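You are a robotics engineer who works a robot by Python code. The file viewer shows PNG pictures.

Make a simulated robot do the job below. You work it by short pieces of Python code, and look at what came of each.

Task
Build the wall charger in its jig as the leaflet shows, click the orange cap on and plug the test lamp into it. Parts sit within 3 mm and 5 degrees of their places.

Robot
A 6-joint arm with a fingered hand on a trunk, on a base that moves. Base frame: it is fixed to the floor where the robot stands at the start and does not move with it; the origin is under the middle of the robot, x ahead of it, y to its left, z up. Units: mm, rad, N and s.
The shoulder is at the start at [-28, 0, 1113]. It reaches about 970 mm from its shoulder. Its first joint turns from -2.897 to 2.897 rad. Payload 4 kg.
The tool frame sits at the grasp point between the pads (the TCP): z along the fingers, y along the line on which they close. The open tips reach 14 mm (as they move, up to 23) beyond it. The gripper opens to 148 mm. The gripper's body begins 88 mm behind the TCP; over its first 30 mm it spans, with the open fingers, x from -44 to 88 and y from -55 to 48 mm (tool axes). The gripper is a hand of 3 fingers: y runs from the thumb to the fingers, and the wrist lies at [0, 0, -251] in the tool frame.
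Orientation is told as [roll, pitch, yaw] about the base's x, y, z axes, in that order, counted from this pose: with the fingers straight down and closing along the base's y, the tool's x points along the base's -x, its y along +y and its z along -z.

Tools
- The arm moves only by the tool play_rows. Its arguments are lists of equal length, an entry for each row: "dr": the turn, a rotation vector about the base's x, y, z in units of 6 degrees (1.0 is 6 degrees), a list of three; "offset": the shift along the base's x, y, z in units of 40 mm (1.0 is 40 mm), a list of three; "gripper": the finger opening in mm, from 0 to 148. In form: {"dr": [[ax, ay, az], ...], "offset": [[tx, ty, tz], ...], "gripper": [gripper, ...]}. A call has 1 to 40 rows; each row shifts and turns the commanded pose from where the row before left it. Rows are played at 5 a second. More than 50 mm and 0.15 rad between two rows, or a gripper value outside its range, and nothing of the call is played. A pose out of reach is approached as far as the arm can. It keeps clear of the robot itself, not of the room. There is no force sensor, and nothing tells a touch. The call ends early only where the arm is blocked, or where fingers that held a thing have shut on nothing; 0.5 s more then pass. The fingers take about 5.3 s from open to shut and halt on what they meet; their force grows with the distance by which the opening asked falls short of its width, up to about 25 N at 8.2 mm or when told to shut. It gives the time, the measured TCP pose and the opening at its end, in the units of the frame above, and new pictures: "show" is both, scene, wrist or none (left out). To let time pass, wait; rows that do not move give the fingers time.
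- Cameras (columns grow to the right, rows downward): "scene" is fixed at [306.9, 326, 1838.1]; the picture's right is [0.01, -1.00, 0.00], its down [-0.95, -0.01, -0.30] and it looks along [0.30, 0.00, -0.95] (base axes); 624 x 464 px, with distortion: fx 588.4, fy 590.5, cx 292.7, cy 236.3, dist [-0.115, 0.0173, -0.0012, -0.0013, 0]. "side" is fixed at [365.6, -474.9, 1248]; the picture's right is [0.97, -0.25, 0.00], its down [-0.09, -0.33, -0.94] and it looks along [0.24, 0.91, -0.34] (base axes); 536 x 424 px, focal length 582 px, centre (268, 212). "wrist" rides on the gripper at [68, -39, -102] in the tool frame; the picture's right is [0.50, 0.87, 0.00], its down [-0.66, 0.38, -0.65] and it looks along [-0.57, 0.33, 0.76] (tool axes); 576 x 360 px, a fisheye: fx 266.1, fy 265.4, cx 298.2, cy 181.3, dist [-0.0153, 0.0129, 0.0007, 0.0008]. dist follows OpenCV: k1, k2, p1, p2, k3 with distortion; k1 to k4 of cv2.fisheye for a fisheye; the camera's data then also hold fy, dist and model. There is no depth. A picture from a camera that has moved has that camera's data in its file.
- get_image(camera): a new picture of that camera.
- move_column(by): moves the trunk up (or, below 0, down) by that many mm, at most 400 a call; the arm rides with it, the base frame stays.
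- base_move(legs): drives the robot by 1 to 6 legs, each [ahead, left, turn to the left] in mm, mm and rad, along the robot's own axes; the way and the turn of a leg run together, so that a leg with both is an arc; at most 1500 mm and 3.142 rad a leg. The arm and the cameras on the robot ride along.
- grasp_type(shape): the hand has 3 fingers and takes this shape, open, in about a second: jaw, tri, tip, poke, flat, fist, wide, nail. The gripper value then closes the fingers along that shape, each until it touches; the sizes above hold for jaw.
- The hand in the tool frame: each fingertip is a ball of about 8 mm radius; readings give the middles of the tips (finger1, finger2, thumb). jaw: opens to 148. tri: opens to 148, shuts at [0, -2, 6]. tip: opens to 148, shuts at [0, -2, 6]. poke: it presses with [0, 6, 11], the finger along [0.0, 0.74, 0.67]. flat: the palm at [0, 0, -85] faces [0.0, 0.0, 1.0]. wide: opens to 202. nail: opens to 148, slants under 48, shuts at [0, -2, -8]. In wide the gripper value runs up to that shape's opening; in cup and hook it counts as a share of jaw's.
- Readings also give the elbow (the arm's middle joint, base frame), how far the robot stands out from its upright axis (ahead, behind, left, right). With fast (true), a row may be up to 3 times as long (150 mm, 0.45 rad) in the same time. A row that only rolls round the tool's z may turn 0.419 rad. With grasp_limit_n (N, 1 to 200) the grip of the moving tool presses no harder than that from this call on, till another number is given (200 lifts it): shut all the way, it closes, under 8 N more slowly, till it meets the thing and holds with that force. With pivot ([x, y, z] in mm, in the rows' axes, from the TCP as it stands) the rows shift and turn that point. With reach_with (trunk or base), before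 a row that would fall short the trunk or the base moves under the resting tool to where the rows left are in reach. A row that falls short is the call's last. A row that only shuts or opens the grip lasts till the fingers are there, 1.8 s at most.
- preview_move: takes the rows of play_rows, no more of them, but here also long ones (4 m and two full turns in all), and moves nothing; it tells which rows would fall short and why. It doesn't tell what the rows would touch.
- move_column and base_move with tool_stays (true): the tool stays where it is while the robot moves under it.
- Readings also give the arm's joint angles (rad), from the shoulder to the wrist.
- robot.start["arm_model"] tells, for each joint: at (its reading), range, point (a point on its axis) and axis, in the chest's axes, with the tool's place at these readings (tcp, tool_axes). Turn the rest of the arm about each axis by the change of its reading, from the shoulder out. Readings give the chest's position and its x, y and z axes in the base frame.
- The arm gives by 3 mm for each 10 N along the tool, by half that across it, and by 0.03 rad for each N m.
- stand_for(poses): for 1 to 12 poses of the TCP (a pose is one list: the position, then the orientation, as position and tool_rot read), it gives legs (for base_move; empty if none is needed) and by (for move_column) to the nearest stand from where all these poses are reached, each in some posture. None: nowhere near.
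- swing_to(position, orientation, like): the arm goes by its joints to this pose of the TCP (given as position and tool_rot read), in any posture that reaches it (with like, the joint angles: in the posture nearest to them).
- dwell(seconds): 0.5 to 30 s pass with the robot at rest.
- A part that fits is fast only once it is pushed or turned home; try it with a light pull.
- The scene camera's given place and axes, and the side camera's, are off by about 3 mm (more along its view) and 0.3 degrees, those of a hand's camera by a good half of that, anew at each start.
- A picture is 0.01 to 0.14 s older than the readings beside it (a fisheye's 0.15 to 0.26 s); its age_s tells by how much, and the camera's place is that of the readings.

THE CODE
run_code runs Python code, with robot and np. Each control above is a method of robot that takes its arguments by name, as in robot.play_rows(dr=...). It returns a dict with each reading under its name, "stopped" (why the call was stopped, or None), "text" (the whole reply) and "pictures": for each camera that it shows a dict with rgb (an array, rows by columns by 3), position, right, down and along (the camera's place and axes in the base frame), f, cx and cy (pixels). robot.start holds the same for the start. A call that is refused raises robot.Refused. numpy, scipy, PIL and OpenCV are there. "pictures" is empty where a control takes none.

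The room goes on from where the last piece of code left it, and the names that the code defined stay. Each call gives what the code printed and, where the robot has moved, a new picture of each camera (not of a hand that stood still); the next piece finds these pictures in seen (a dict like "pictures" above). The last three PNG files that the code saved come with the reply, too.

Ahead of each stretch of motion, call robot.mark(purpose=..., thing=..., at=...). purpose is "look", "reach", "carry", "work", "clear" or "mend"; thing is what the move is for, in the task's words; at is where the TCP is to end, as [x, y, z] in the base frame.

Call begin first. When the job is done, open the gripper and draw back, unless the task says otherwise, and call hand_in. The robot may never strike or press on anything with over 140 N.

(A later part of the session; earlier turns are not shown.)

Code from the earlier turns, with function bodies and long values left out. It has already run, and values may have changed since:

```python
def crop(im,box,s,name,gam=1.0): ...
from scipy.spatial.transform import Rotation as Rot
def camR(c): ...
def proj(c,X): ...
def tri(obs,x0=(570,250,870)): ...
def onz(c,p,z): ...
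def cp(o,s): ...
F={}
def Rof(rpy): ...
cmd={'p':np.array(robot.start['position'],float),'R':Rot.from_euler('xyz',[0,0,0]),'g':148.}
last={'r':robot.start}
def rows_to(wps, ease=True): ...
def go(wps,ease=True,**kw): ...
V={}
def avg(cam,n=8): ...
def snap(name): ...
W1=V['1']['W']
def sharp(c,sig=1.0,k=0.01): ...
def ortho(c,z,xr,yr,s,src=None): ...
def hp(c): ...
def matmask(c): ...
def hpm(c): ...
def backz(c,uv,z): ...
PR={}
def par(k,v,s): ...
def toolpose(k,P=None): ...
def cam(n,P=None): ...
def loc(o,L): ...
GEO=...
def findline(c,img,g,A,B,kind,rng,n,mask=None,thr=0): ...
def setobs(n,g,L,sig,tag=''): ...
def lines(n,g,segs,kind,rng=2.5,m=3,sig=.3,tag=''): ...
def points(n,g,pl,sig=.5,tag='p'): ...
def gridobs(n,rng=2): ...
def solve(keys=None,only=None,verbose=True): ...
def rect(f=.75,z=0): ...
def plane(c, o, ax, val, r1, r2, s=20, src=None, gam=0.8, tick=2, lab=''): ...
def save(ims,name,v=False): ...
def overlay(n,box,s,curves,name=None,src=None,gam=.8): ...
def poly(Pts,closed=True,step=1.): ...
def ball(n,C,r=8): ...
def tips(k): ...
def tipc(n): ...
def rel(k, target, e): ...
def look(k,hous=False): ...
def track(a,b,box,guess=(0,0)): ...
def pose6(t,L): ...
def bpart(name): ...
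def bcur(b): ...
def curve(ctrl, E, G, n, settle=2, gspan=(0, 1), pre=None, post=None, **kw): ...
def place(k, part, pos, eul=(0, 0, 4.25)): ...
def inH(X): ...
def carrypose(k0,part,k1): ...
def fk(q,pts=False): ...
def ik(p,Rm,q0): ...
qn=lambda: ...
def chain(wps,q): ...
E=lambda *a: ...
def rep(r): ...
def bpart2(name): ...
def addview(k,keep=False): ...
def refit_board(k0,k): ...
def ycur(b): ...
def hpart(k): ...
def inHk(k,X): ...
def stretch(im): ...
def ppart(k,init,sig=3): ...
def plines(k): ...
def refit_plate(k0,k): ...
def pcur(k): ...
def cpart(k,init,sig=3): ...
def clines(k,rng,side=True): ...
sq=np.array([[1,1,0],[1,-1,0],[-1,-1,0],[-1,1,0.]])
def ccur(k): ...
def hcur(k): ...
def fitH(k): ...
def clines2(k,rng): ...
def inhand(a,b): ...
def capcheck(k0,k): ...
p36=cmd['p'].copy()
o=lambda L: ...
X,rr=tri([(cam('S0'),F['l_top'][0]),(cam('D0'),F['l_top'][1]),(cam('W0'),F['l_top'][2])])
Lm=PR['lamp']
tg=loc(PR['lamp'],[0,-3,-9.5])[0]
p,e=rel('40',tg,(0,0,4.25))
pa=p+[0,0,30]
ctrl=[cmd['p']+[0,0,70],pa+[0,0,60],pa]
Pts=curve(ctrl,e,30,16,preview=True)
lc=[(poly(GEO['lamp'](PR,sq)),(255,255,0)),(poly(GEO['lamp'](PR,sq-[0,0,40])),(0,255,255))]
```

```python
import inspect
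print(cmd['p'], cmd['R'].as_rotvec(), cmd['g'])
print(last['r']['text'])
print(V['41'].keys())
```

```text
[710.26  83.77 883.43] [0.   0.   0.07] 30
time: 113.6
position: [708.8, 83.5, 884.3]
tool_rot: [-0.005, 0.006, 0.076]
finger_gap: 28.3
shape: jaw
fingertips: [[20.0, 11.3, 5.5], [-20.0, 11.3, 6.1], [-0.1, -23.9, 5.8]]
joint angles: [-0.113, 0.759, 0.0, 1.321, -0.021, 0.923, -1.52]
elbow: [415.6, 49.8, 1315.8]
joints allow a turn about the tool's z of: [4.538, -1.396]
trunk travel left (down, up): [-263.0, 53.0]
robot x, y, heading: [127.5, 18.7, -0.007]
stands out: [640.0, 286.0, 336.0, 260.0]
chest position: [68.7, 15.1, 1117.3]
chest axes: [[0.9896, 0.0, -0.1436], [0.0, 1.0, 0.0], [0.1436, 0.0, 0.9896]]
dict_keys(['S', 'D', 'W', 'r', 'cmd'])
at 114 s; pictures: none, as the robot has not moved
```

```python
from PIL import Image
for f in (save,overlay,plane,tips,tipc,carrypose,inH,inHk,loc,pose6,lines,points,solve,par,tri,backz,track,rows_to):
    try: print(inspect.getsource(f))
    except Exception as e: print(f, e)
print(type(V['41']['W']), V['41']['W'].keys() if isinstance(V['41']['W'],dict) else '')
for n in 'SDW':
    im=V['41'][n]; im=im['rgb'] if isinstance(im,dict) else im
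    im=Image.fromarray(np.clip(im,0,255).astype(np.uint8)); im.resize((im.width*2,im.height*2),Image.LANCZOS).save(f'v_{n}.png')
```

```text
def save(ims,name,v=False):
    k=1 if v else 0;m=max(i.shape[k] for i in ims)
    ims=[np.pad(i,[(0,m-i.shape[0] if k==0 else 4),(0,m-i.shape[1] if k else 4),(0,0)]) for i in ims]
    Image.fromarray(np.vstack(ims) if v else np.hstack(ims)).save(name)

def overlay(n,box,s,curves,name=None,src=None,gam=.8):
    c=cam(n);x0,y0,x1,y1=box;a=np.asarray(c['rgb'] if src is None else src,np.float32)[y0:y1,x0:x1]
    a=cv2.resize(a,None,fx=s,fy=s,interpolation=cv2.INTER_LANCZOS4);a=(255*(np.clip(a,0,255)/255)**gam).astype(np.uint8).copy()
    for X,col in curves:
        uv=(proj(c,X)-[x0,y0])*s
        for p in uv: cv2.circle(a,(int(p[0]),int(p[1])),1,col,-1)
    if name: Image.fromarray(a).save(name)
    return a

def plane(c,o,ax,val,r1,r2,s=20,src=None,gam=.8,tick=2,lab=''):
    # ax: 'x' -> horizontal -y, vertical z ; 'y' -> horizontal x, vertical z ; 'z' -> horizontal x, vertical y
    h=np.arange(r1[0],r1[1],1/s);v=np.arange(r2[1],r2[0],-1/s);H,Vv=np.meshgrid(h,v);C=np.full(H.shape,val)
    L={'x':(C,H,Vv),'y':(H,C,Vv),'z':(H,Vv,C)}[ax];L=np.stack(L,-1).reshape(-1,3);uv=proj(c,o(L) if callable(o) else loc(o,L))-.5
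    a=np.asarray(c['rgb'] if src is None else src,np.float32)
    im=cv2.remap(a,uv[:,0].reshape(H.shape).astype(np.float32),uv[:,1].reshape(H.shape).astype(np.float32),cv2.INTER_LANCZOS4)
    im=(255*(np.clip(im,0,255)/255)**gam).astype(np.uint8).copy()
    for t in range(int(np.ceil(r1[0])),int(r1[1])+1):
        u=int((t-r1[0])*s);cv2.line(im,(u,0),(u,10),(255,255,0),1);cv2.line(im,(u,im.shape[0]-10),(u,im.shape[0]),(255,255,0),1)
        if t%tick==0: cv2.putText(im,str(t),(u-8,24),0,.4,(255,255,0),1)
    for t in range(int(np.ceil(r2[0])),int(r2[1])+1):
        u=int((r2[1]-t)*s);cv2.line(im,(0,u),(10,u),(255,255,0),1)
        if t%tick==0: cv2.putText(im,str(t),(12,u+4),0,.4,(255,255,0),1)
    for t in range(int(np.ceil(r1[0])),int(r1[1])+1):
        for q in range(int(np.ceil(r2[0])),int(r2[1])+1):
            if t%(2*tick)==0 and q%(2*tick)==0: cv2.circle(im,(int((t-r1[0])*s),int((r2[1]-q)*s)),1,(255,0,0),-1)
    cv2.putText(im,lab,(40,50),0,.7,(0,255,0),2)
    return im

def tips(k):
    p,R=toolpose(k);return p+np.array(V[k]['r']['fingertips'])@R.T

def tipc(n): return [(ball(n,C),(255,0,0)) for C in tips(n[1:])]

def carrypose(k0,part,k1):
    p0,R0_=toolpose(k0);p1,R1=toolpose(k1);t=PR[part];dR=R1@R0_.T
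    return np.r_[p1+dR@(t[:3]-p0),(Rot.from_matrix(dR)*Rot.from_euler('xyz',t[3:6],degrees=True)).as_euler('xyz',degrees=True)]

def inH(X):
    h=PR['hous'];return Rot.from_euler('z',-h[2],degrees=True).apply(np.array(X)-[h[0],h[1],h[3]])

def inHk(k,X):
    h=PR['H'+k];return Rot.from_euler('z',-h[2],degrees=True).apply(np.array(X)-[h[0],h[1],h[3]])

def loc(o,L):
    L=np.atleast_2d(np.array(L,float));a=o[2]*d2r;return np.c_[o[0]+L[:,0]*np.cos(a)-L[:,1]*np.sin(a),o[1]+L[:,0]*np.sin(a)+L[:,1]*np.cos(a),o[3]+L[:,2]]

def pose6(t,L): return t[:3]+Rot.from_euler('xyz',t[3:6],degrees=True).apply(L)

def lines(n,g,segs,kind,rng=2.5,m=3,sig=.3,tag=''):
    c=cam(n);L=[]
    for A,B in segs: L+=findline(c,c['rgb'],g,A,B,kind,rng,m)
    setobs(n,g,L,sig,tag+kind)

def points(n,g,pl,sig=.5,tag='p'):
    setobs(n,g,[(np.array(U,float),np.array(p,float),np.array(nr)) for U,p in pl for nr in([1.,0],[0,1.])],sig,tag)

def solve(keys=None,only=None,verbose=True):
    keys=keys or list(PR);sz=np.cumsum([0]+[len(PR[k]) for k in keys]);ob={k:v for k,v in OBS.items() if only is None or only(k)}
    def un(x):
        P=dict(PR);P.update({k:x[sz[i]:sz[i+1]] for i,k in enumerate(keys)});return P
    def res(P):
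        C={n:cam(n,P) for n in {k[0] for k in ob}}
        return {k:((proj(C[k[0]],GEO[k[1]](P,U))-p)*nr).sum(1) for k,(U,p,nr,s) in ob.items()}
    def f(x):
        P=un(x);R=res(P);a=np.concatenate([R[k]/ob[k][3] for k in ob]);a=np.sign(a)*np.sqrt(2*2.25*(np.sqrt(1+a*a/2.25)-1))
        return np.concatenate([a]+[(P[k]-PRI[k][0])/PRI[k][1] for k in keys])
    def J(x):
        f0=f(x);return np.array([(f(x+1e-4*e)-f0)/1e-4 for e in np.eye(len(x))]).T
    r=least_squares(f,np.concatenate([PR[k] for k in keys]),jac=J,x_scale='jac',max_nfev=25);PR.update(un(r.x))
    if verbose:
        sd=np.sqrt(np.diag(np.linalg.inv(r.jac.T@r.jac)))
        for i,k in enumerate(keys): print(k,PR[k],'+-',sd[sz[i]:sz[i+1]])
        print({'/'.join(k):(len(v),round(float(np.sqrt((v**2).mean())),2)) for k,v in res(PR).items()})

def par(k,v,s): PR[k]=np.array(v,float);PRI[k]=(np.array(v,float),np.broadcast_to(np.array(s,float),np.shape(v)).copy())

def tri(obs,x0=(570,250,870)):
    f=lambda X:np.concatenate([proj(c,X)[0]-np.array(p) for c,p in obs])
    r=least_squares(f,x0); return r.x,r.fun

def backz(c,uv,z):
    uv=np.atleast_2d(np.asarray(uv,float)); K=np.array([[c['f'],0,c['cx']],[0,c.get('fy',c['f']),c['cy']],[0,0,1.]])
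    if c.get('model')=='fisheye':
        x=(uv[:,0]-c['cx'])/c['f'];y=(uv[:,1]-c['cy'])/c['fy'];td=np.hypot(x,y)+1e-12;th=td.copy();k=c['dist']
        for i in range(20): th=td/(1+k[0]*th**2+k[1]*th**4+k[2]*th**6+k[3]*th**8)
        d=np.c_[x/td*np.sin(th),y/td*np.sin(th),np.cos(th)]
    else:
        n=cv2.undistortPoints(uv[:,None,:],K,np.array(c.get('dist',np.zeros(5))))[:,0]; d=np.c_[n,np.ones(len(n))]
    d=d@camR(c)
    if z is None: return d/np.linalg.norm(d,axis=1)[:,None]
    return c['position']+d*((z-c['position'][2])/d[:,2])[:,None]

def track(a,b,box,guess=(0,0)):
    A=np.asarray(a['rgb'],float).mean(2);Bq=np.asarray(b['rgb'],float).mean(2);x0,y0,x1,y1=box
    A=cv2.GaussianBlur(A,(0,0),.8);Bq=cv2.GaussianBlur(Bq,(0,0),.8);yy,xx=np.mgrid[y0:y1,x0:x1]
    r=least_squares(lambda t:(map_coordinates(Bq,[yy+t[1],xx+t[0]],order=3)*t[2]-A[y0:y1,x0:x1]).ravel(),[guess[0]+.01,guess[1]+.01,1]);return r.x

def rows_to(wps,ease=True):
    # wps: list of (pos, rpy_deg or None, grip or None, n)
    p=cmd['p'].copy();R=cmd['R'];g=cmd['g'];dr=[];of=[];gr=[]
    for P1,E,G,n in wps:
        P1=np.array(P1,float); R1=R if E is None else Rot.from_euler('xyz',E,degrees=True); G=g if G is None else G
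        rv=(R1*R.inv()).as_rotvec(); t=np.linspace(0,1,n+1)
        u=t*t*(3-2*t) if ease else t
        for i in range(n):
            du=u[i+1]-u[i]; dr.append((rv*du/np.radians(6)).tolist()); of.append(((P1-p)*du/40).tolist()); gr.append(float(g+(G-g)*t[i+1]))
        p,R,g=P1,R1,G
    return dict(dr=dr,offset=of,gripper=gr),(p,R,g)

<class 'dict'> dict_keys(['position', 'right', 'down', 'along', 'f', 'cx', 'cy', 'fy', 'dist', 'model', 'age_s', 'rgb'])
at 114 s; pictures: v_S.png, v_D.png, v_W.png
```

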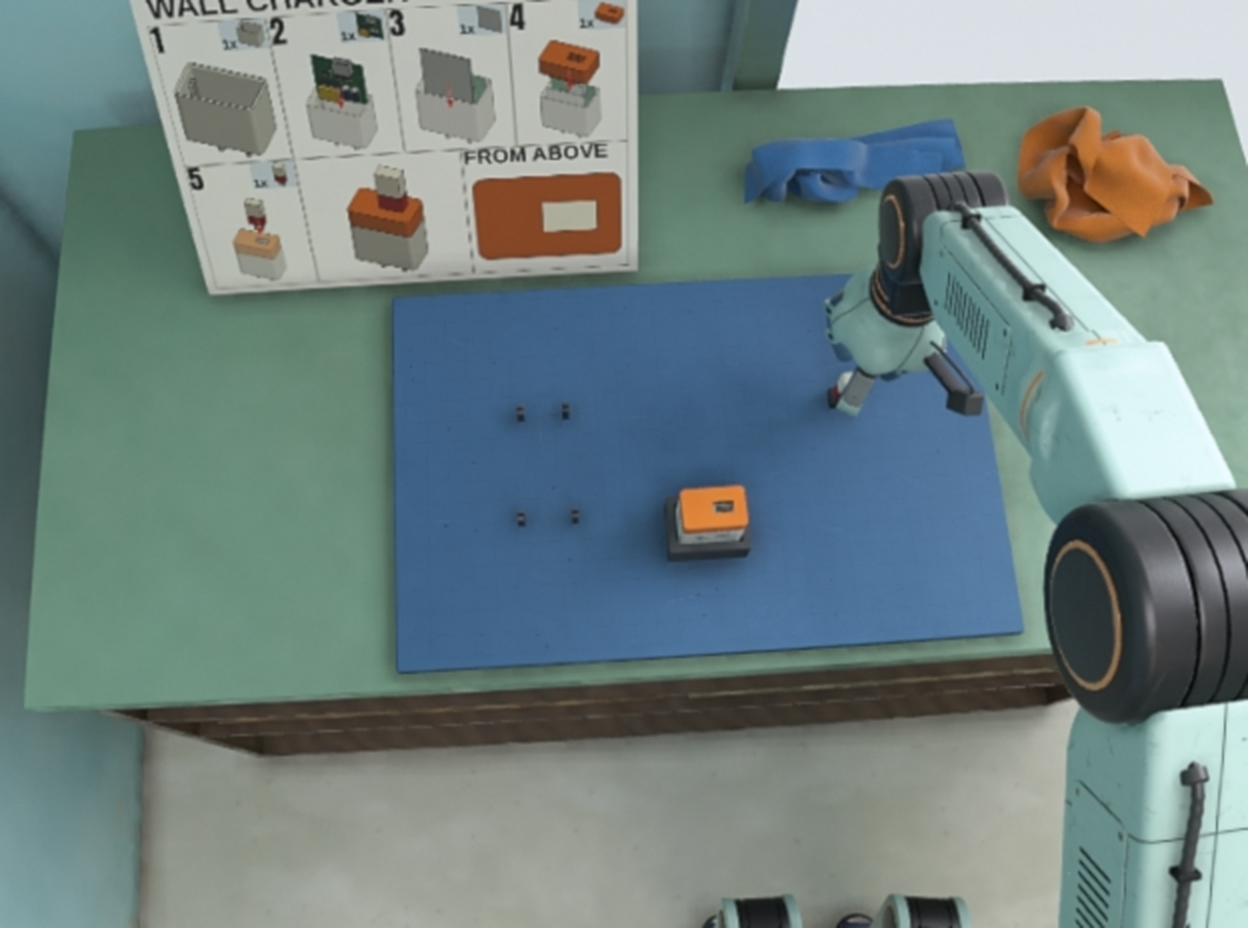

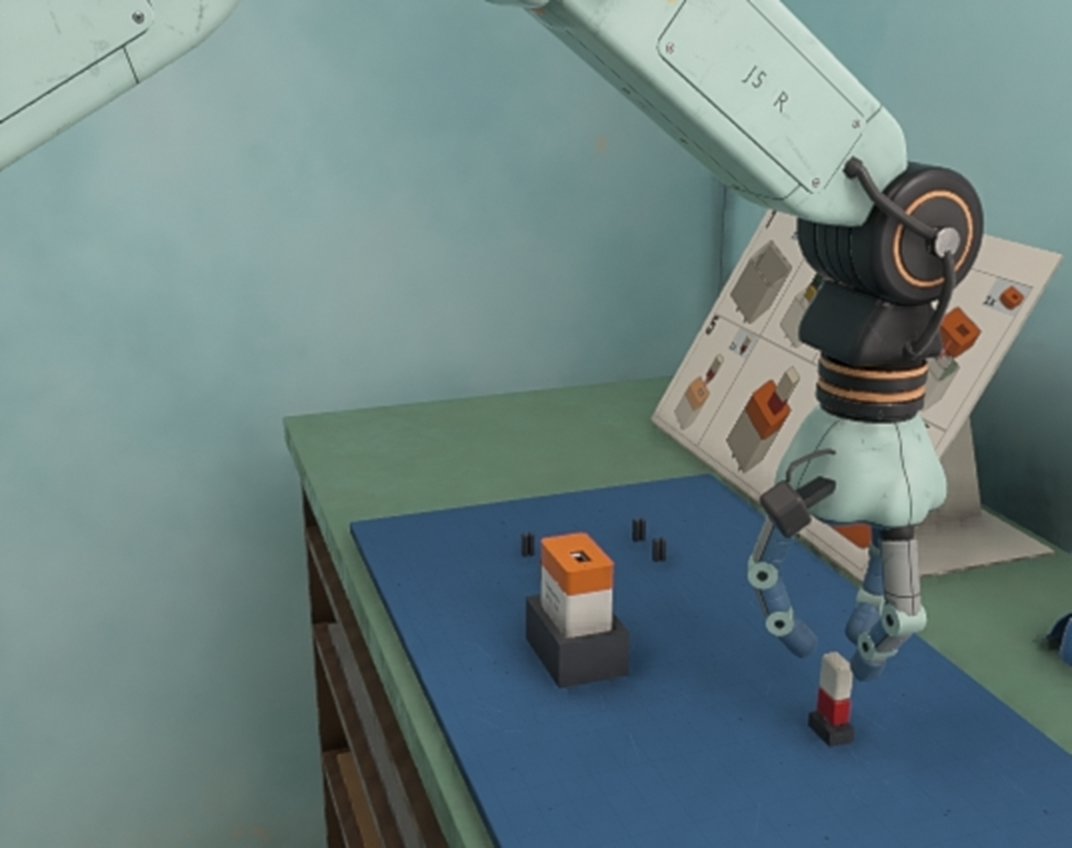

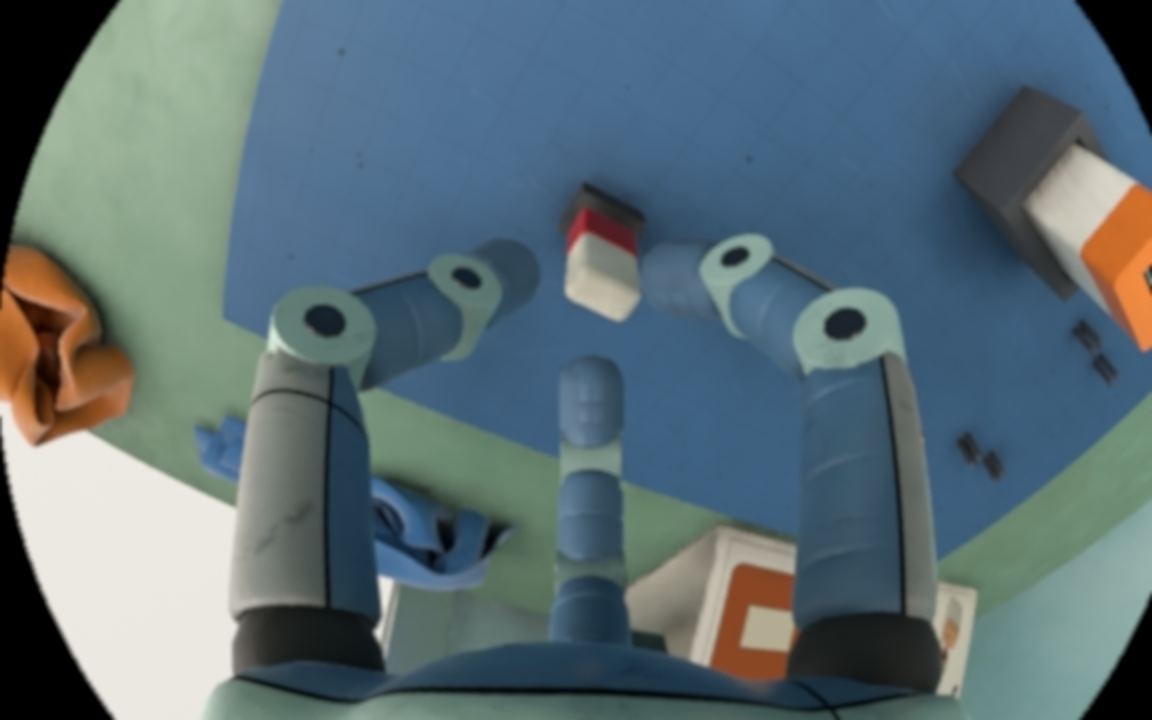

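```python
tg=np.array([710.7,84.0,853.8])
robot.mark(purpose='reach',thing='test lamp',at=tg.tolist())
p,e=rel('41',tg,(0,0,4.25));print(p,e)
curve([p],e,None,5,settle=2)
look('42')
def lampbox(o):
    hx,hy=5.5,9.5;out=[]
    for z in(0,-22,-40):
        c=[(-hx,-hy,z),(hx,-hy,z),(hx,hy,z),(-hx,hy,z),(-hx,-hy,z)]
        out+= [np.linspace(c[i],c[i+1],12) for i in range(4)]
    return np.vstack(out)
LB=lampbox(None)
a=overlay('W42',(230,90,370,230),6,[(loc(PR['lamp'],LB),(255,255,0))]+tipc('W42'))
b=overlay('D42',(380,300,460,390),9,[(loc(PR['lamp'],LB),(255,255,0))]+tipc('D42'))
save([a,b],'a.png')
```

```text
[710.65  85.28 852.78] [ 0.08 -0.27  4.01]
t 115.1 stopped None pos [710.3, 85.1, 852.3] cmd [710.65  85.28 852.78] rot [-0.11 -0.23  3.9 ] gap 28.3 tips [[20.0, 11.3, 5.5], [-20.3, 11.4, 6.1], [-0.1, -23.9, 5.8]] q [-0.115, 0.808, 0.0, 1.325, -0.024, 0.86, -1.508]
T42 [711.77  83.49 852.55  -0.05  -0.21   3.84] +- [0.06 0.05 0.07 0.03 0.04 0.02]
{'W42/grid/': (161, 0.26)}
fit-cmd [ 1.13 -1.79 -0.23 -0.12  0.06 -0.17]
at 115 s; pictures: scene, wrist, side, a.png
```

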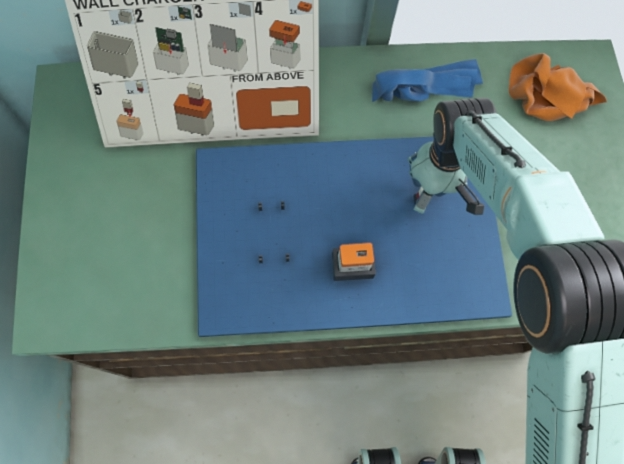

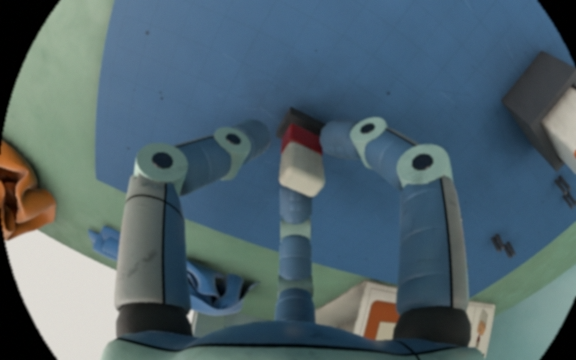

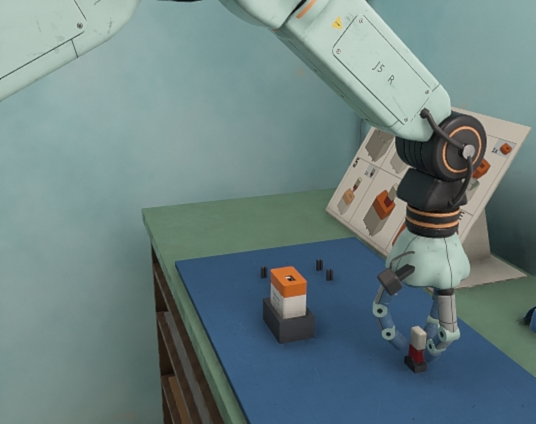

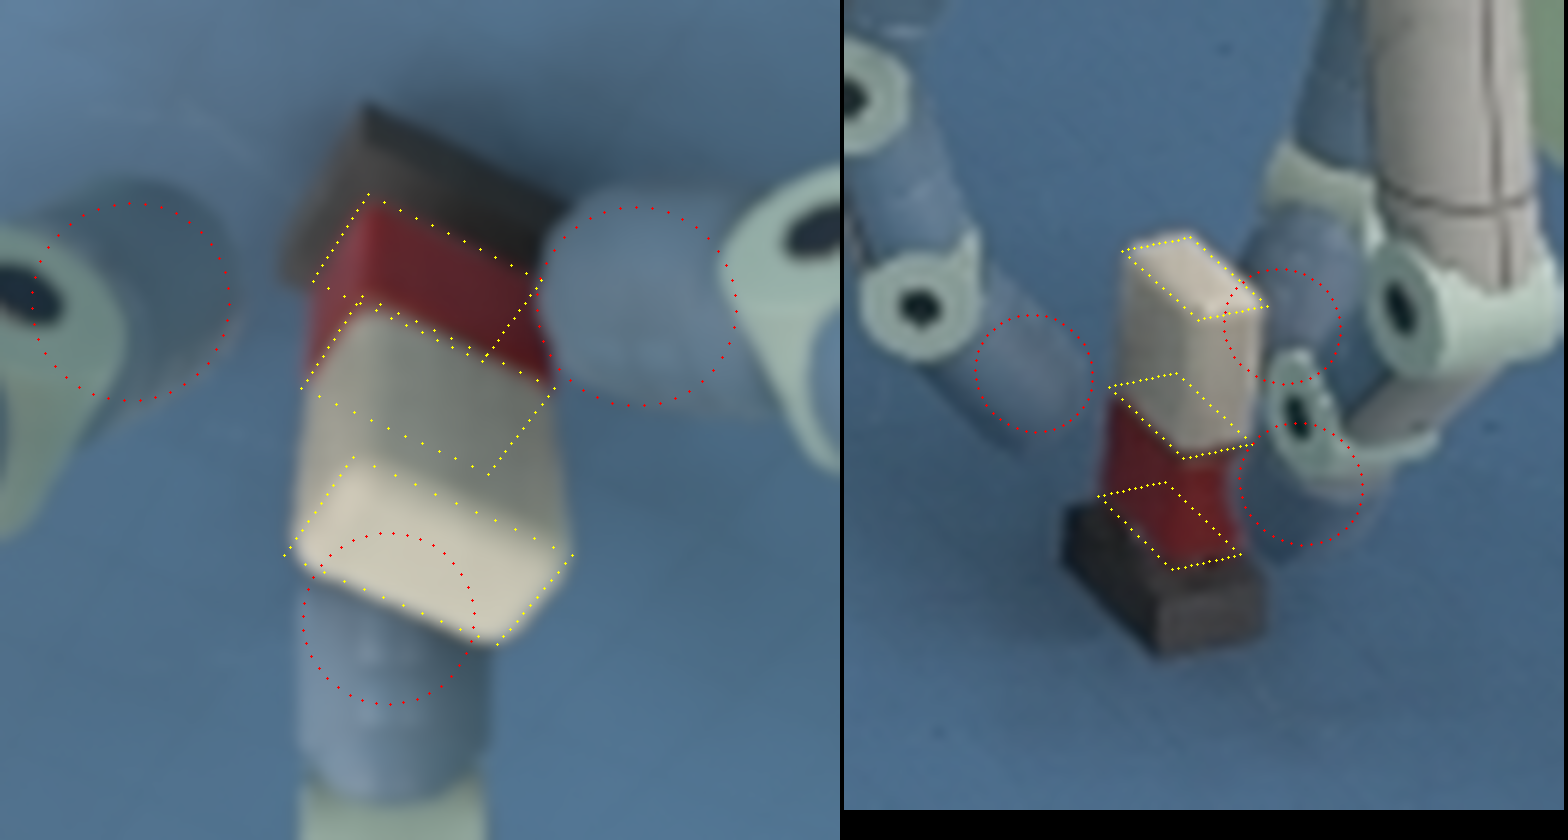

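```python
p=cmd['p']+[-1.0,0.5,0.5]
go([(p,None,24,2),(p,None,0,1),(p,None,0,4)],ease=False,grasp_limit_n=12)
look('43')
a=overlay('W43',(230,90,370,230),6,[(loc(PR['lamp'],LB),(255,255,0))]+tipc('W43'))
b=overlay('D43',(380,300,460,390),9,[(loc(PR['lamp'],LB),(255,255,0))]+tipc('D43'))
save([a,b],'a.png')
```

```text
t 117.9 stopped None pos [709.7, 83.6, 852.1] cmd [709.65  85.78 853.28] rot [-0.29 -0.17  3.84] gap 10.4 tips [[12.0, 5.9, 3.5], [-10.8, 6.2, 4.2], [0.1, -6.2, 5.1]] q [-0.115, 0.806, 0.0, 1.332, -0.026, 0.857, -1.508]
T43 [710.88  82.51 851.76  -0.14  -0.25   3.81] +- [0.06 0.05 0.07 0.03 0.04 0.02]
{'W43/grid/': (165, 0.24)}
fit-cmd [ 1.24 -3.27 -1.52 -0.22  0.03 -0.2 ]
at 118 s; pictures: scene, wrist, side, a.png
```

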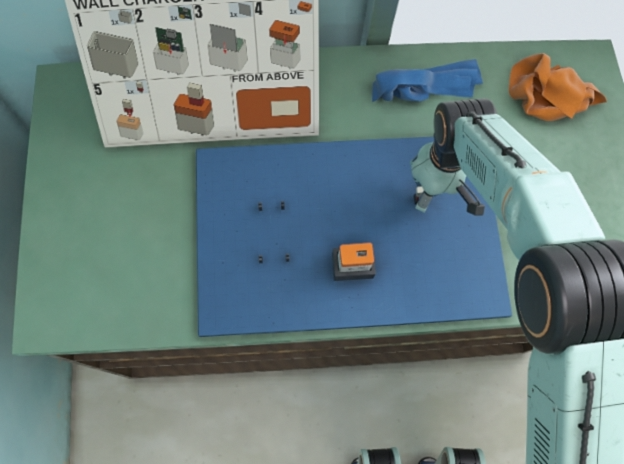

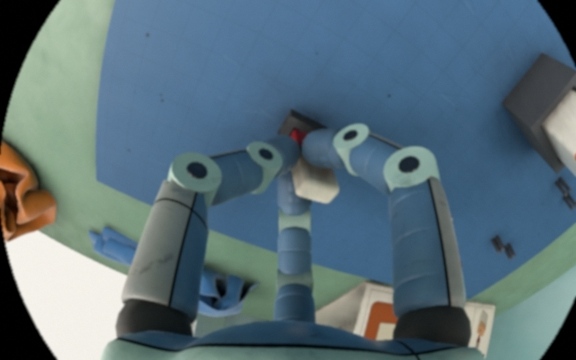

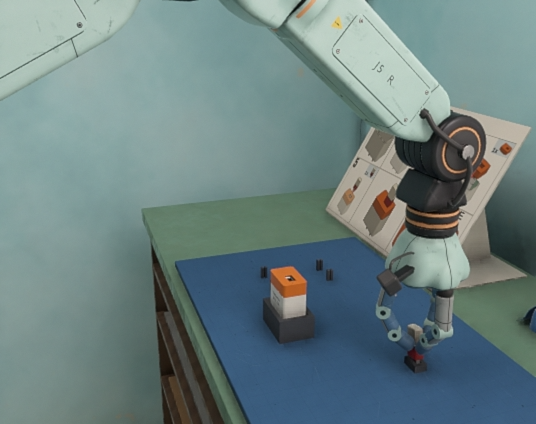

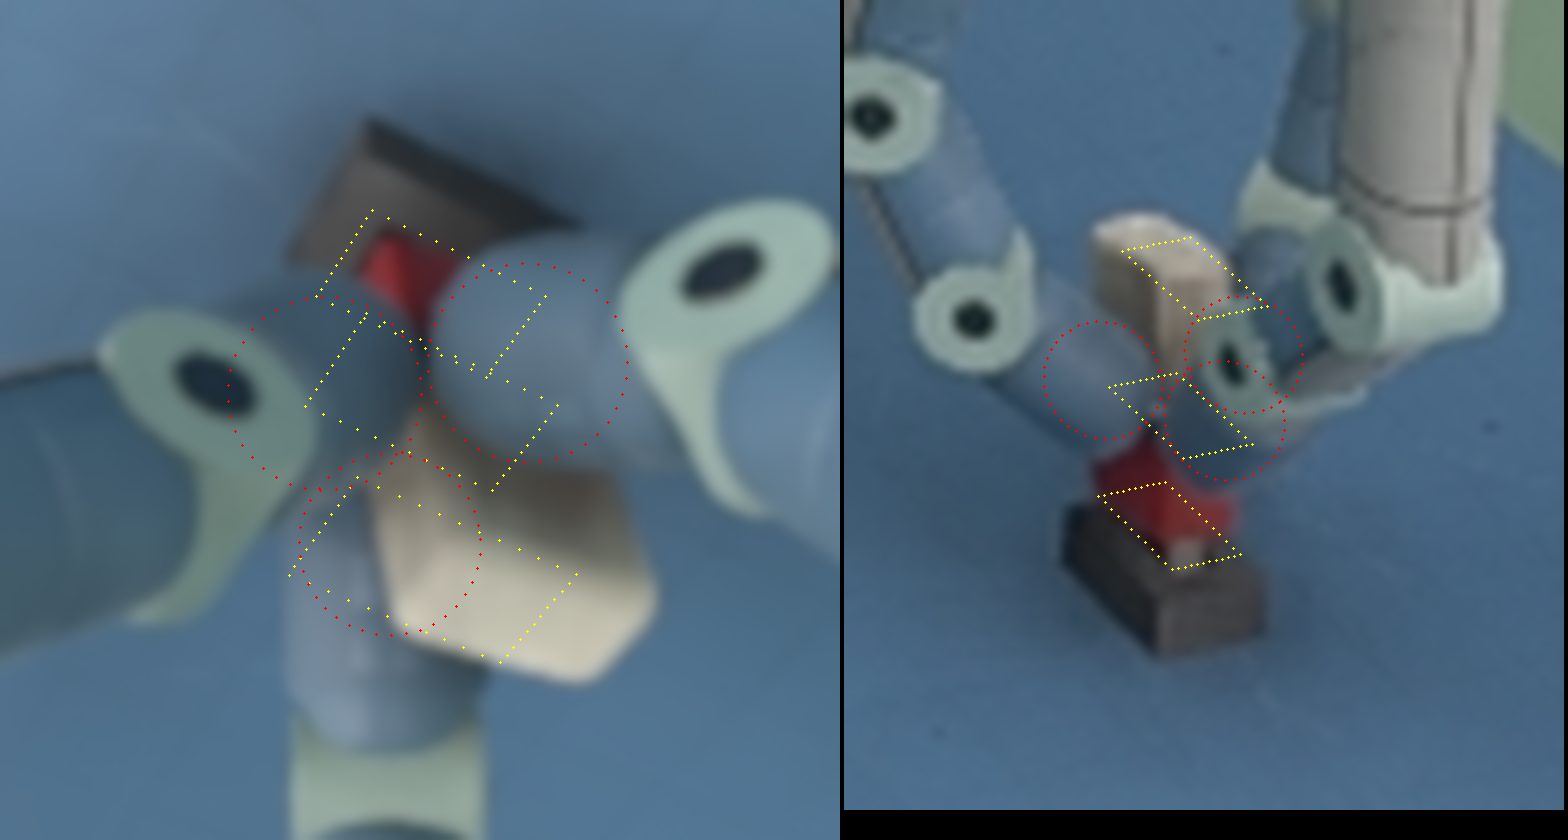

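```python
for k in V:
    r=V[k].get('r')
    if r is not None and 'fingertips' in r:
        c=V[k].get('cmd')
        print(k,r.get('time'),r.get('shape'),r['finger_gap'],r['fingertips'],np.round(np.degrees(r['tool_rot']),1),np.round(r['position'],1), '' if c is None else np.round(np.array(r['position'])-c[0],1))
a=overlay('W43',(250,90,370,230),7,[])
b=overlay('D43',(385,305,450,385),12,[])
save([a,b],'a.png')
c=overlay('S43',(395,170,445,225),14,[]);d=overlay('S42',(395,170,445,225),14,[])
save([d,c],'b.png')
```

```text
0 0.0 jaw 147.9 [[71.2, 41.1, 5.8], [-70.8, 40.6, 5.8], [0.6, -82.0, 5.9]] [0.1 0.  0. ] [ 389.   143.1 1118.6] 
1 4.1 jaw 58.1 [[31.1, 18.1, 5.4], [-30.4, 18.2, 5.4], [0.2, -37.4, 5.6]] [  0.2   0.3 -87.1] [571.8 198.7 935.5] 
2 6.6 jaw 37.1 [[22.1, 12.6, 6.0], [-22.9, 13.4, 5.5], [-0.2, -27.2, 5.7]] [ -0.1  -0.1 -88.2] [587.1 350.4 891.6] 
3 8.1 jaw 29.4 [[20.3, 11.1, 5.8], [-19.9, 11.0, 6.0], [-0.1, -22.8, 5.3]] [ -0.1  -0.2 -85.7] [587.5 357.3 863.1] [-0.1 -0.6 -2.1]
4 9.9 jaw 21.9 [[7.5, 6.2, 1.3], [-6.7, 6.8, 0.8], [0.2, -15.7, 3.2]] [ -0.1  -0.2 -85.7] [588.2 358.4 864.5] [-0.7  0.5 -1. ]
5 11.6 jaw 20.7 [[6.5, 7.8, 1.2], [-6.0, 6.8, 1.9], [0.9, -17.3, 5.1]] [  0.   -0.2 -85.7] [588.5 357.5 898.5] [-0.4 -0.4 -2. ]
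6 12.1 jaw 20.7 [[6.5, 7.8, 1.2], [-6.0, 6.8, 1.9], [0.9, -17.3, 5.1]] [  0.   -0.2 -85.7] [588.4 357.5 898.3] [-0.5 -0.4 -2.2]
7 14.6 jaw 16.1 [[13.6, 8.2, 5.9], [-14.1, 7.9, 5.3], [-0.2, -16.0, 5.2]] [ -2.6   1.  -86.1] [588.8 227.6 945.1] [ 0.5 -1.2  0.1]
8 19.9 jaw 62.2 [[34.1, 20.5, 5.8], [-35.0, 19.5, 6.8], [0.0, -40.4, 5.6]] [ -0.4  -0.6 124.5] [534.4 266.4 903. ] [ 2.2 -3.8 12.8]
9 23.8 jaw 75.1 [[39.2, 23.3, 6.2], [-38.9, 22.9, 6.8], [-0.5, -46.4, 6.7]] [ 0.2 -1.3 98. ] [534.2 266.4 902.5] [0. 0. 0.]
10 26.3 jaw 75.1 [[39.2, 23.3, 6.2], [-38.9, 22.9, 6.8], [-0.5, -46.4, 6.7]] [-0.2 -0.1 97.9] [533.5 271.6 828. ] [ 0.1  1.6 -0.1]
11 31.6 jaw 30.4 [[19.9, 10.9, 6.3], [-20.2, 10.6, 6.2], [-0.4, -22.8, 5.6]] [-0.2  0.2 97.7] [526.8 272.6 846. ] [0.1 0.1 0.6]
12 33.3 jaw 26.0 [[17.8, 10.8, 6.0], [-18.3, 10.6, 5.5], [0.1, -21.8, 6.1]] [ 2.9 -0.3 99.4] [526.5 269.6 829.1] [-1.   0.4  3. ]
13 35.3 jaw 14.3 [[14.3, 7.0, 5.7], [-12.9, 7.4, 5.2], [-0.5, -14.4, 4.3]] [ 3.3 -0.2 99.4] [526.7 268.5 828.7] [-0.9 -0.5  0.6]
14 37.2 jaw 13.8 [[12.9, 8.3, 6.2], [-12.9, 7.4, 5.2], [0.1, -13.5, 5.3]] [ 3.2 -0.2 99.4] [527.8 268.3 840.9] [ 0.2 -0.7  0.8]
15 39.2 jaw 14.2 [[13.9, 8.5, 6.0], [-12.0, 8.3, 5.9], [0.1, -13.5, 5.3]] [ 3.2 -0.2 99.4] [527.9 268.3 840.9] [ 0.3 -0.7  0.8]
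16 49.7 jaw 14.4 [[12.2, 7.4, 5.8], [-11.9, 7.1, 5.9], [-0.1, -13.6, 6.1]] [-82.   -1.   94.4] [571.8 210.2 935. ] [ 0.2  0.7 -0.6]
17 51.6 jaw 13.2 [[13.8, 8.0, 5.3], [-11.9, 7.1, 5.9], [-0.7, -12.9, 6.4]] [-84.1  -0.8  96.2] [571.4 210.  926.4] [-1.2  0.2 -0.5]
18 53.5 jaw 12.9 [[12.0, 7.8, 5.1], [-13.3, 9.0, 6.0], [-0.3, -14.1, 6.3]] [-84.7  -0.1  95.6] [572.8 208.8 920.9] [-0.4 -0.6 -0.3]
19 55.4 jaw 12.9 [[12.0, 7.8, 5.1], [-13.3, 9.0, 6.0], [-0.3, -14.1, 6.3]] [-85.1  -0.2  95.2] [571.5 209.2 913.6] [-1.8 -1.   0.3]
20 57.1 jaw 12.9 [[12.0, 7.8, 5.1], [-13.3, 9.0, 6.0], [-0.3, -14.1, 6.3]] [-85.1  -0.2  95.2] [572.5 209.8 903.3] [-0.8 -0.2 -0.5]
21 59.3 jaw 25.8 [[17.7, 10.5, 6.4], [-17.2, 10.1, 6.0], [-0.1, -21.2, 5.9]] [-85.1  -0.2  95.2] [572.5 209.8 903.4] [-0.8 -0.2 -0.4]
22 66.6 jaw 25.8 [[17.7, 10.5, 6.4], [-17.2, 10.1, 6.0], [-0.1, -21.2, 5.9]] [ 0.   0.2 94.3] [682.6 377.3 924.1] [0. 0. 0.]
23 69.0 jaw 25.8 [[17.7, 10.5, 6.4], [-17.2, 10.1, 6.0], [-0.1, -21.2, 5.9]] [-0.1  0.2 94.3] [688.  375.8 856.5] [-0.3  0.2  0.4]
24 71.6 jaw 1.1 [[6.2, 3.9, 5.4], [-6.1, 4.4, 5.9], [0.3, -8.7, 6.3]] [-0.1  0.1 94.3] [684.6 374.2 858.9] [-0.6 -1.1  1.8]
25 73.1 jaw 1.1 [[6.2, 3.9, 5.4], [-6.1, 4.4, 5.9], [0.3, -8.7, 6.3]] [-0.1  0.1 94.3] [685.3 373.5 871.9] [ 0.1 -1.8  0.8]
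26 78.2 jaw 1.1 [[6.2, 3.9, 5.4], [-6.1, 4.4, 5.9], [0.3, -8.7, 6.3]] [ 0.4  0.  94.3] [567.  226.2 929.5] [0.9 0.2 1.1]
27 80.1 jaw 1.1 [[6.2, 3.9, 5.4], [-6.1, 4.4, 5.9], [0.3, -8.7, 6.3]] [-0.3 -0.5 94.4] [565.9 225.6 914.4] [-0.6 -0.  -0.1]
28 81.8 jaw 1.1 [[6.2, 3.9, 5.4], [-6.1, 4.4, 5.9], [0.3, -8.7, 6.3]] [-0.3 -0.6 94.3] [565.2 225.9 908.6] [-1.7 -0.1  0.6]
29 83.3 jaw 1.1 [[6.2, 3.9, 5.4], [-6.1, 4.4, 5.9], [0.3, -8.7, 6.3]] [-0.3 -0.6 94.3] [566.4 224.9 899.6] [-0.4 -0.9 -0.4]
30 84.9 jaw 12.7 [[13.6, 6.7, 5.4], [-12.1, 7.2, 5.6], [-0.1, -13.7, 6.7]] [-0.3 -0.6 94.3] [566.4 224.9 899.7] [-0.4 -0.9 -0.3]
31 89.0 jaw 57.1 [[31.2, 17.9, 6.2], [-31.9, 18.3, 5.6], [0.6, -37.0, 5.9]] [ 0.1 -0.1  4.4] [601.2  73.7 856.3] [0.3 1.1 1. ]
32 92.0 jaw 36.9 [[21.7, 13.0, 4.7], [-21.7, 13.5, 5.3], [0.5, -22.8, 5.1]] [ 0.1 -0.1  4.4] [598.9  70.9 832.6] [-1.  -1.7  0.6]
33 93.7 jaw 36.9 [[21.7, 13.0, 4.7], [-21.7, 13.5, 5.3], [0.5, -22.8, 5.1]] [ 0.1 -0.1  4.4] [600.4  72.6 847.3] [ 0.5 -0.  -0.7]
34 98.0 jaw 36.1 [[20.9, 14.0, 5.6], [-21.7, 13.5, 5.3], [0.5, -22.8, 5.1]] [1.2 0.2 4.4] [578.2 208.7 907.5] [-2.  -0.2 -1.1]
35 99.9 jaw 36.1 [[20.9, 14.0, 5.6], [-21.7, 13.5, 5.3], [0.5, -22.8, 5.1]] [0.9 0.2 4.4] [580.6 208.9 897.9] [-0.1  0.4  1. ]
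36 101.6 jaw 36.5 [[21.9, 13.0, 4.5], [-21.7, 13.5, 5.3], [0.5, -22.8, 5.1]] [0.4 0.2 4.9] [580.1 208.1 890.7] [-0.3 -0.6  0.2]
37 103.7 jaw 37.1 [[22.2, 13.8, 4.5], [-21.7, 14.1, 5.0], [0.5, -22.8, 5.1]] [0.1 0.2 4.9] [581.1 208.3 889.6] [ 0.7 -0.4  6.6]
38 105.0 jaw 37.7 [[22.4, 13.0, 4.1], [-22.2, 12.9, 3.7], [-0.5, -22.4, 5.1]] [0.2 0.1 4.9] [580.1 209.  887.6] [-0.3  0.3  8.6]
39 106.7 jaw 37.4 [[22.0, 13.5, 4.2], [-21.7, 12.5, 5.7], [-0.1, -23.5, 4.9]] [-0.1  0.2  4.8] [581.4 209.2 891.7] [ 1.   0.5 -0.1]
40 109.9 jaw 54.2 [[30.0, 17.0, 5.9], [-30.2, 16.6, 7.1], [0.3, -35.0, 6.3]] [-0.1  0.3  4.8] [581.6 208.5 886.8] [ 1.2 -0.2 -0.4]
41 113.6 jaw 28.3 [[20.0, 11.3, 5.5], [-20.0, 11.3, 6.1], [-0.1, -23.9, 5.8]] [-0.3  0.3  4.4] [708.8  83.5 884.3] [-1.5 -0.3  0.9]
42 115.1 jaw 28.3 [[20.0, 11.3, 5.5], [-20.3, 11.4, 6.1], [-0.1, -23.9, 5.8]] [-0.1 -0.2  3.9] [710.3  85.1 852.3] [-0.3 -0.2 -0.5]
43 117.9 jaw 10.4 [[12.0, 5.9, 3.5], [-10.8, 6.2, 4.2], [0.1, -6.2, 5.1]] [-0.3 -0.2  3.8] [709.7  83.6 852.1] [ 0.1 -2.2 -1.2]
at 118 s; pictures: a.png, b.png
```

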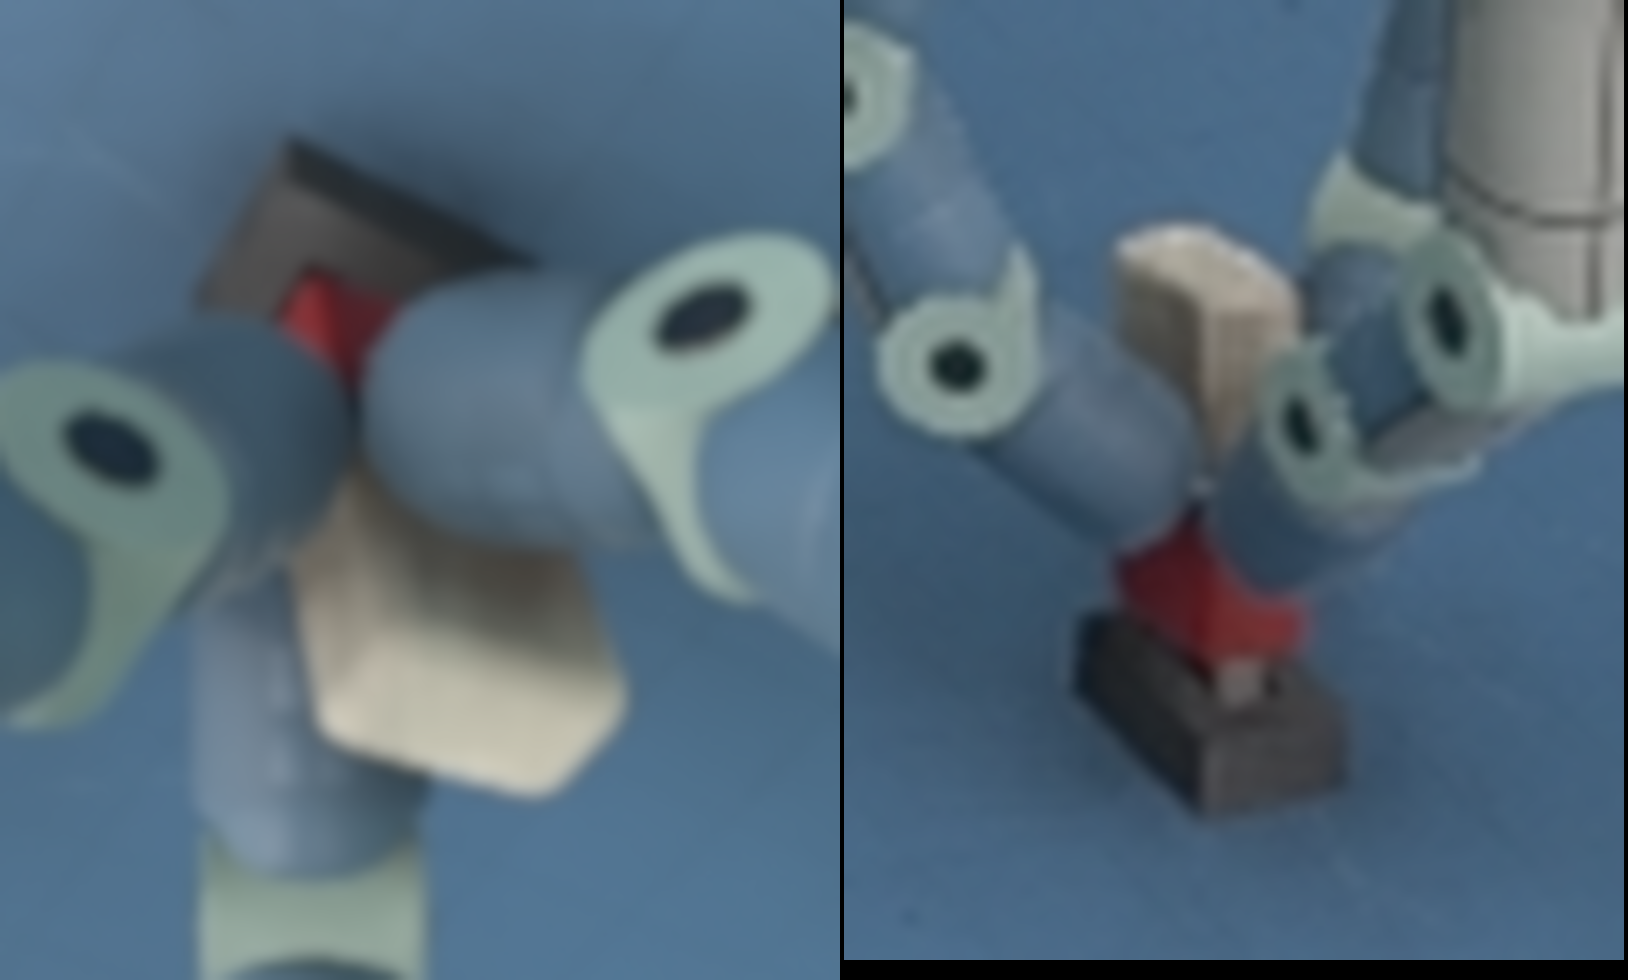

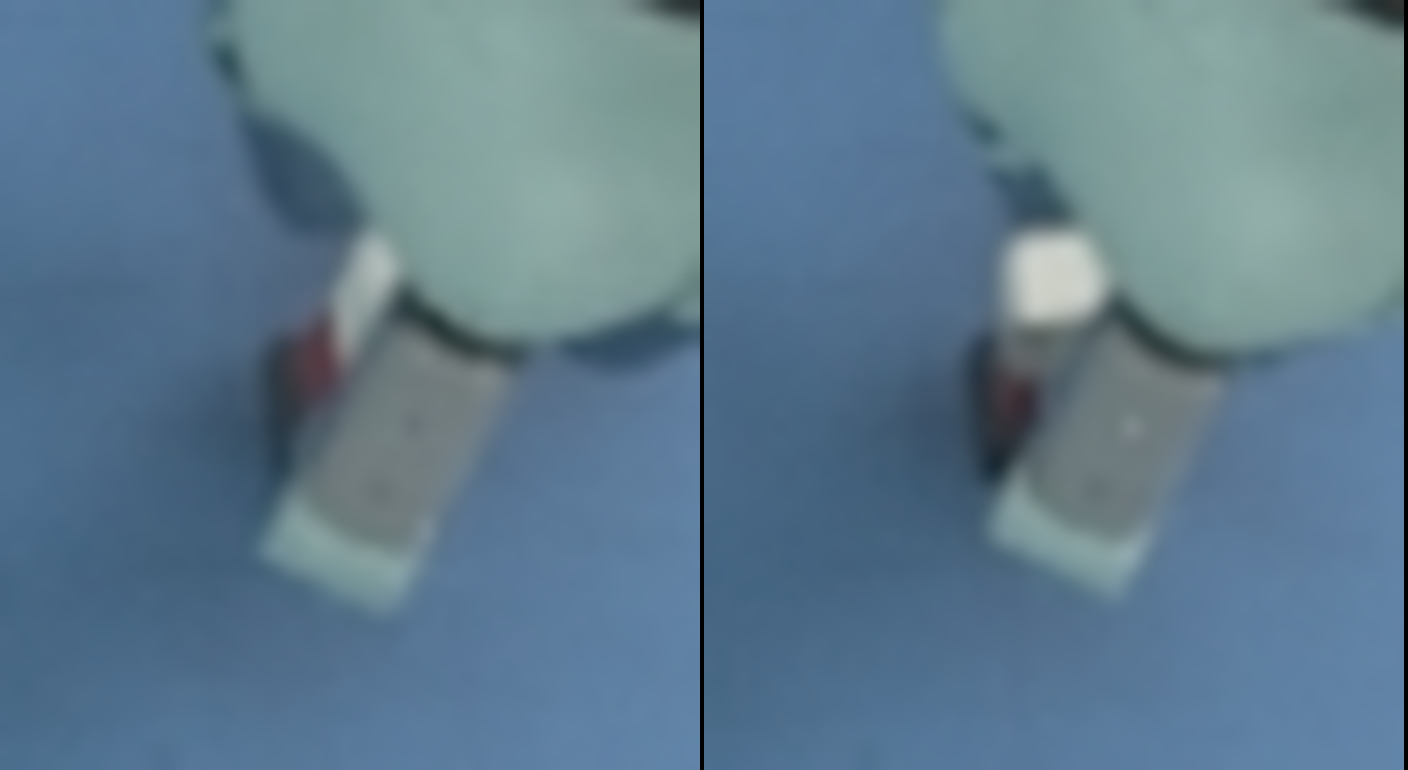

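```python
print({k:PR[k] for k in PR if k.lower().startswith(('cap','lamp','c40'))})
o=PR['lamp']
def lpart(name,init):
    par(name,init,[5,5,5,15,15,15]);GEO[name]=lambda P,U,name=name:pose6(P[name],U)
lpart('L43',[o[0],o[1]+10,o[3]+1,-14,0,4.25])
W=lambda u,v:(250+u/7,90+v/7);D=lambda u,v:(385+(u-844)/12,305+v/12)
points('W43','L43',[((-5,-9,0),W(388,630)),((-5,9,0),W(622,688)),((5,9,0),W(548,795)),((5,-9,0),W(322,735)),((-5,-9,-40),W(312,278))],1)
points('D43','L43',[((-5,-9,0),D(1203,300)),((-5,9,0),D(1118,248)),((5,9,0),D(1205,228)),((5,-9,0),D(1295,292)),((-5,-9,-40),D(1208,662)),((5,-9,-40),D(1303,645))],1)
solve(['L43'],lambda k:k[1]=='L43')
t=PR['L43'];Rl=Rot.from_euler('xyz',t[3:],degrees=True)
print('tips in lamp',Rl.inv().apply(tips('43')-t[:3]))
print('bottom corners',pose6(t,[(0,-9.5,-40),(0,9.5,-40),(0,-6,-52),(0,6,-52),(0,0,-22)]))
a=overlay('W43',(250,90,370,230),7,[(pose6(t,LB),(255,255,0))])
b=overlay('D43',(385,305,450,385),12,[(pose6(t,LB),(255,255,0))])
save([a,b],'a.png')
```

```text
{'cap': array([600.31,  78.78,   4.24, 834.64,  17.5 ,  27.57]), 'C40': array([579.9 , 218.44, 892.77,   1.18,  -0.42,   5.88]), 'lamp': array([710.5 ,  86.5 ,   4.25, 863.3 ,   5.5 ,   9.3 ])}
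L43 [708.92  94.1  864.35  -8.87  -0.54   6.74] +- [0.64 0.58 0.84 0.96 1.1  1.57]
{'W43/L43/p': (10, 0.5), 'D43/L43/p': (12, 0.55)}
tips in lamp [[-11.23  -2.7  -16.66]
 [ 11.55  -3.43 -17.6 ]
 [  0.03 -15.   -20.23]]
bottom corners [[711.1   78.69 826.3 ]
 [708.93  97.34 823.36]
 [711.03  80.3  813.9 ]
 [709.66  92.08 812.05]
 [709.52  90.75 842.61]]
at 118 s; pictures: a.png
```

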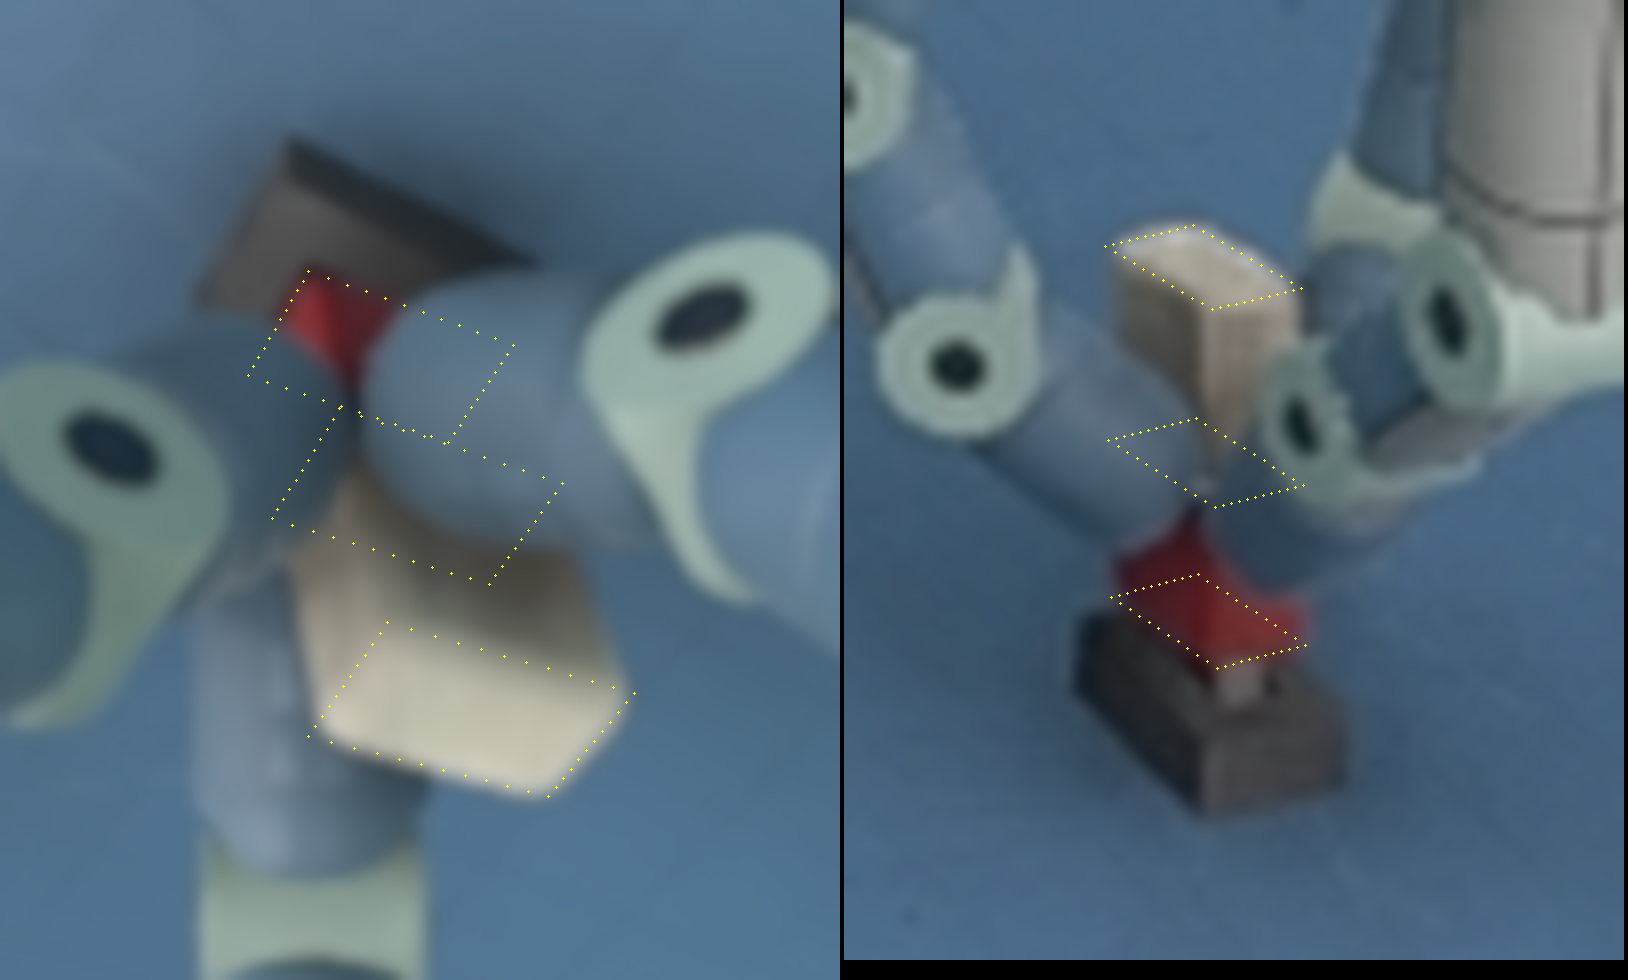

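```python
p=cmd['p']+[0.1,-2.5,1.0]
robot.mark(purpose='mend',thing='test lamp',at=p.tolist())
cmd['g']=10.
go([(cmd['p']+[0,-1.5,0],None,16,2),(p,None,22,2),(p,None,22,4)],ease=False)
look('44')
a=overlay('W44',(230,90,370,230),6,[(loc(PR['lamp'],LB),(255,255,0))]+tipc('W44'))
b=overlay('D44',(380,300,460,390),9,[(loc(PR['lamp'],LB),(255,255,0))]+tipc('D44'))
save([a,b],'a.png')
```

```text
t 120.1 stopped None pos [711.3, 83.5, 854.1] cmd [709.75  83.28 854.28] rot [-0.11 -0.29  4.01] gap 22.7 tips [[15.4, 8.6, 6.2], [-16.1, 10.6, 6.0], [0.6, -18.4, 4.8]] q [-0.113, 0.805, 0.0, 1.33, -0.024, 0.859, -1.511]
T44 [711.11  82.03 853.23  -0.04  -0.25   3.84] +- [0.06 0.05 0.07 0.03 0.04 0.02]
{'W44/grid/': (159, 0.25)}
fit-cmd [ 1.36 -1.25 -1.05 -0.12  0.02 -0.18]
at 120 s; pictures: scene, wrist, side, a.png
```

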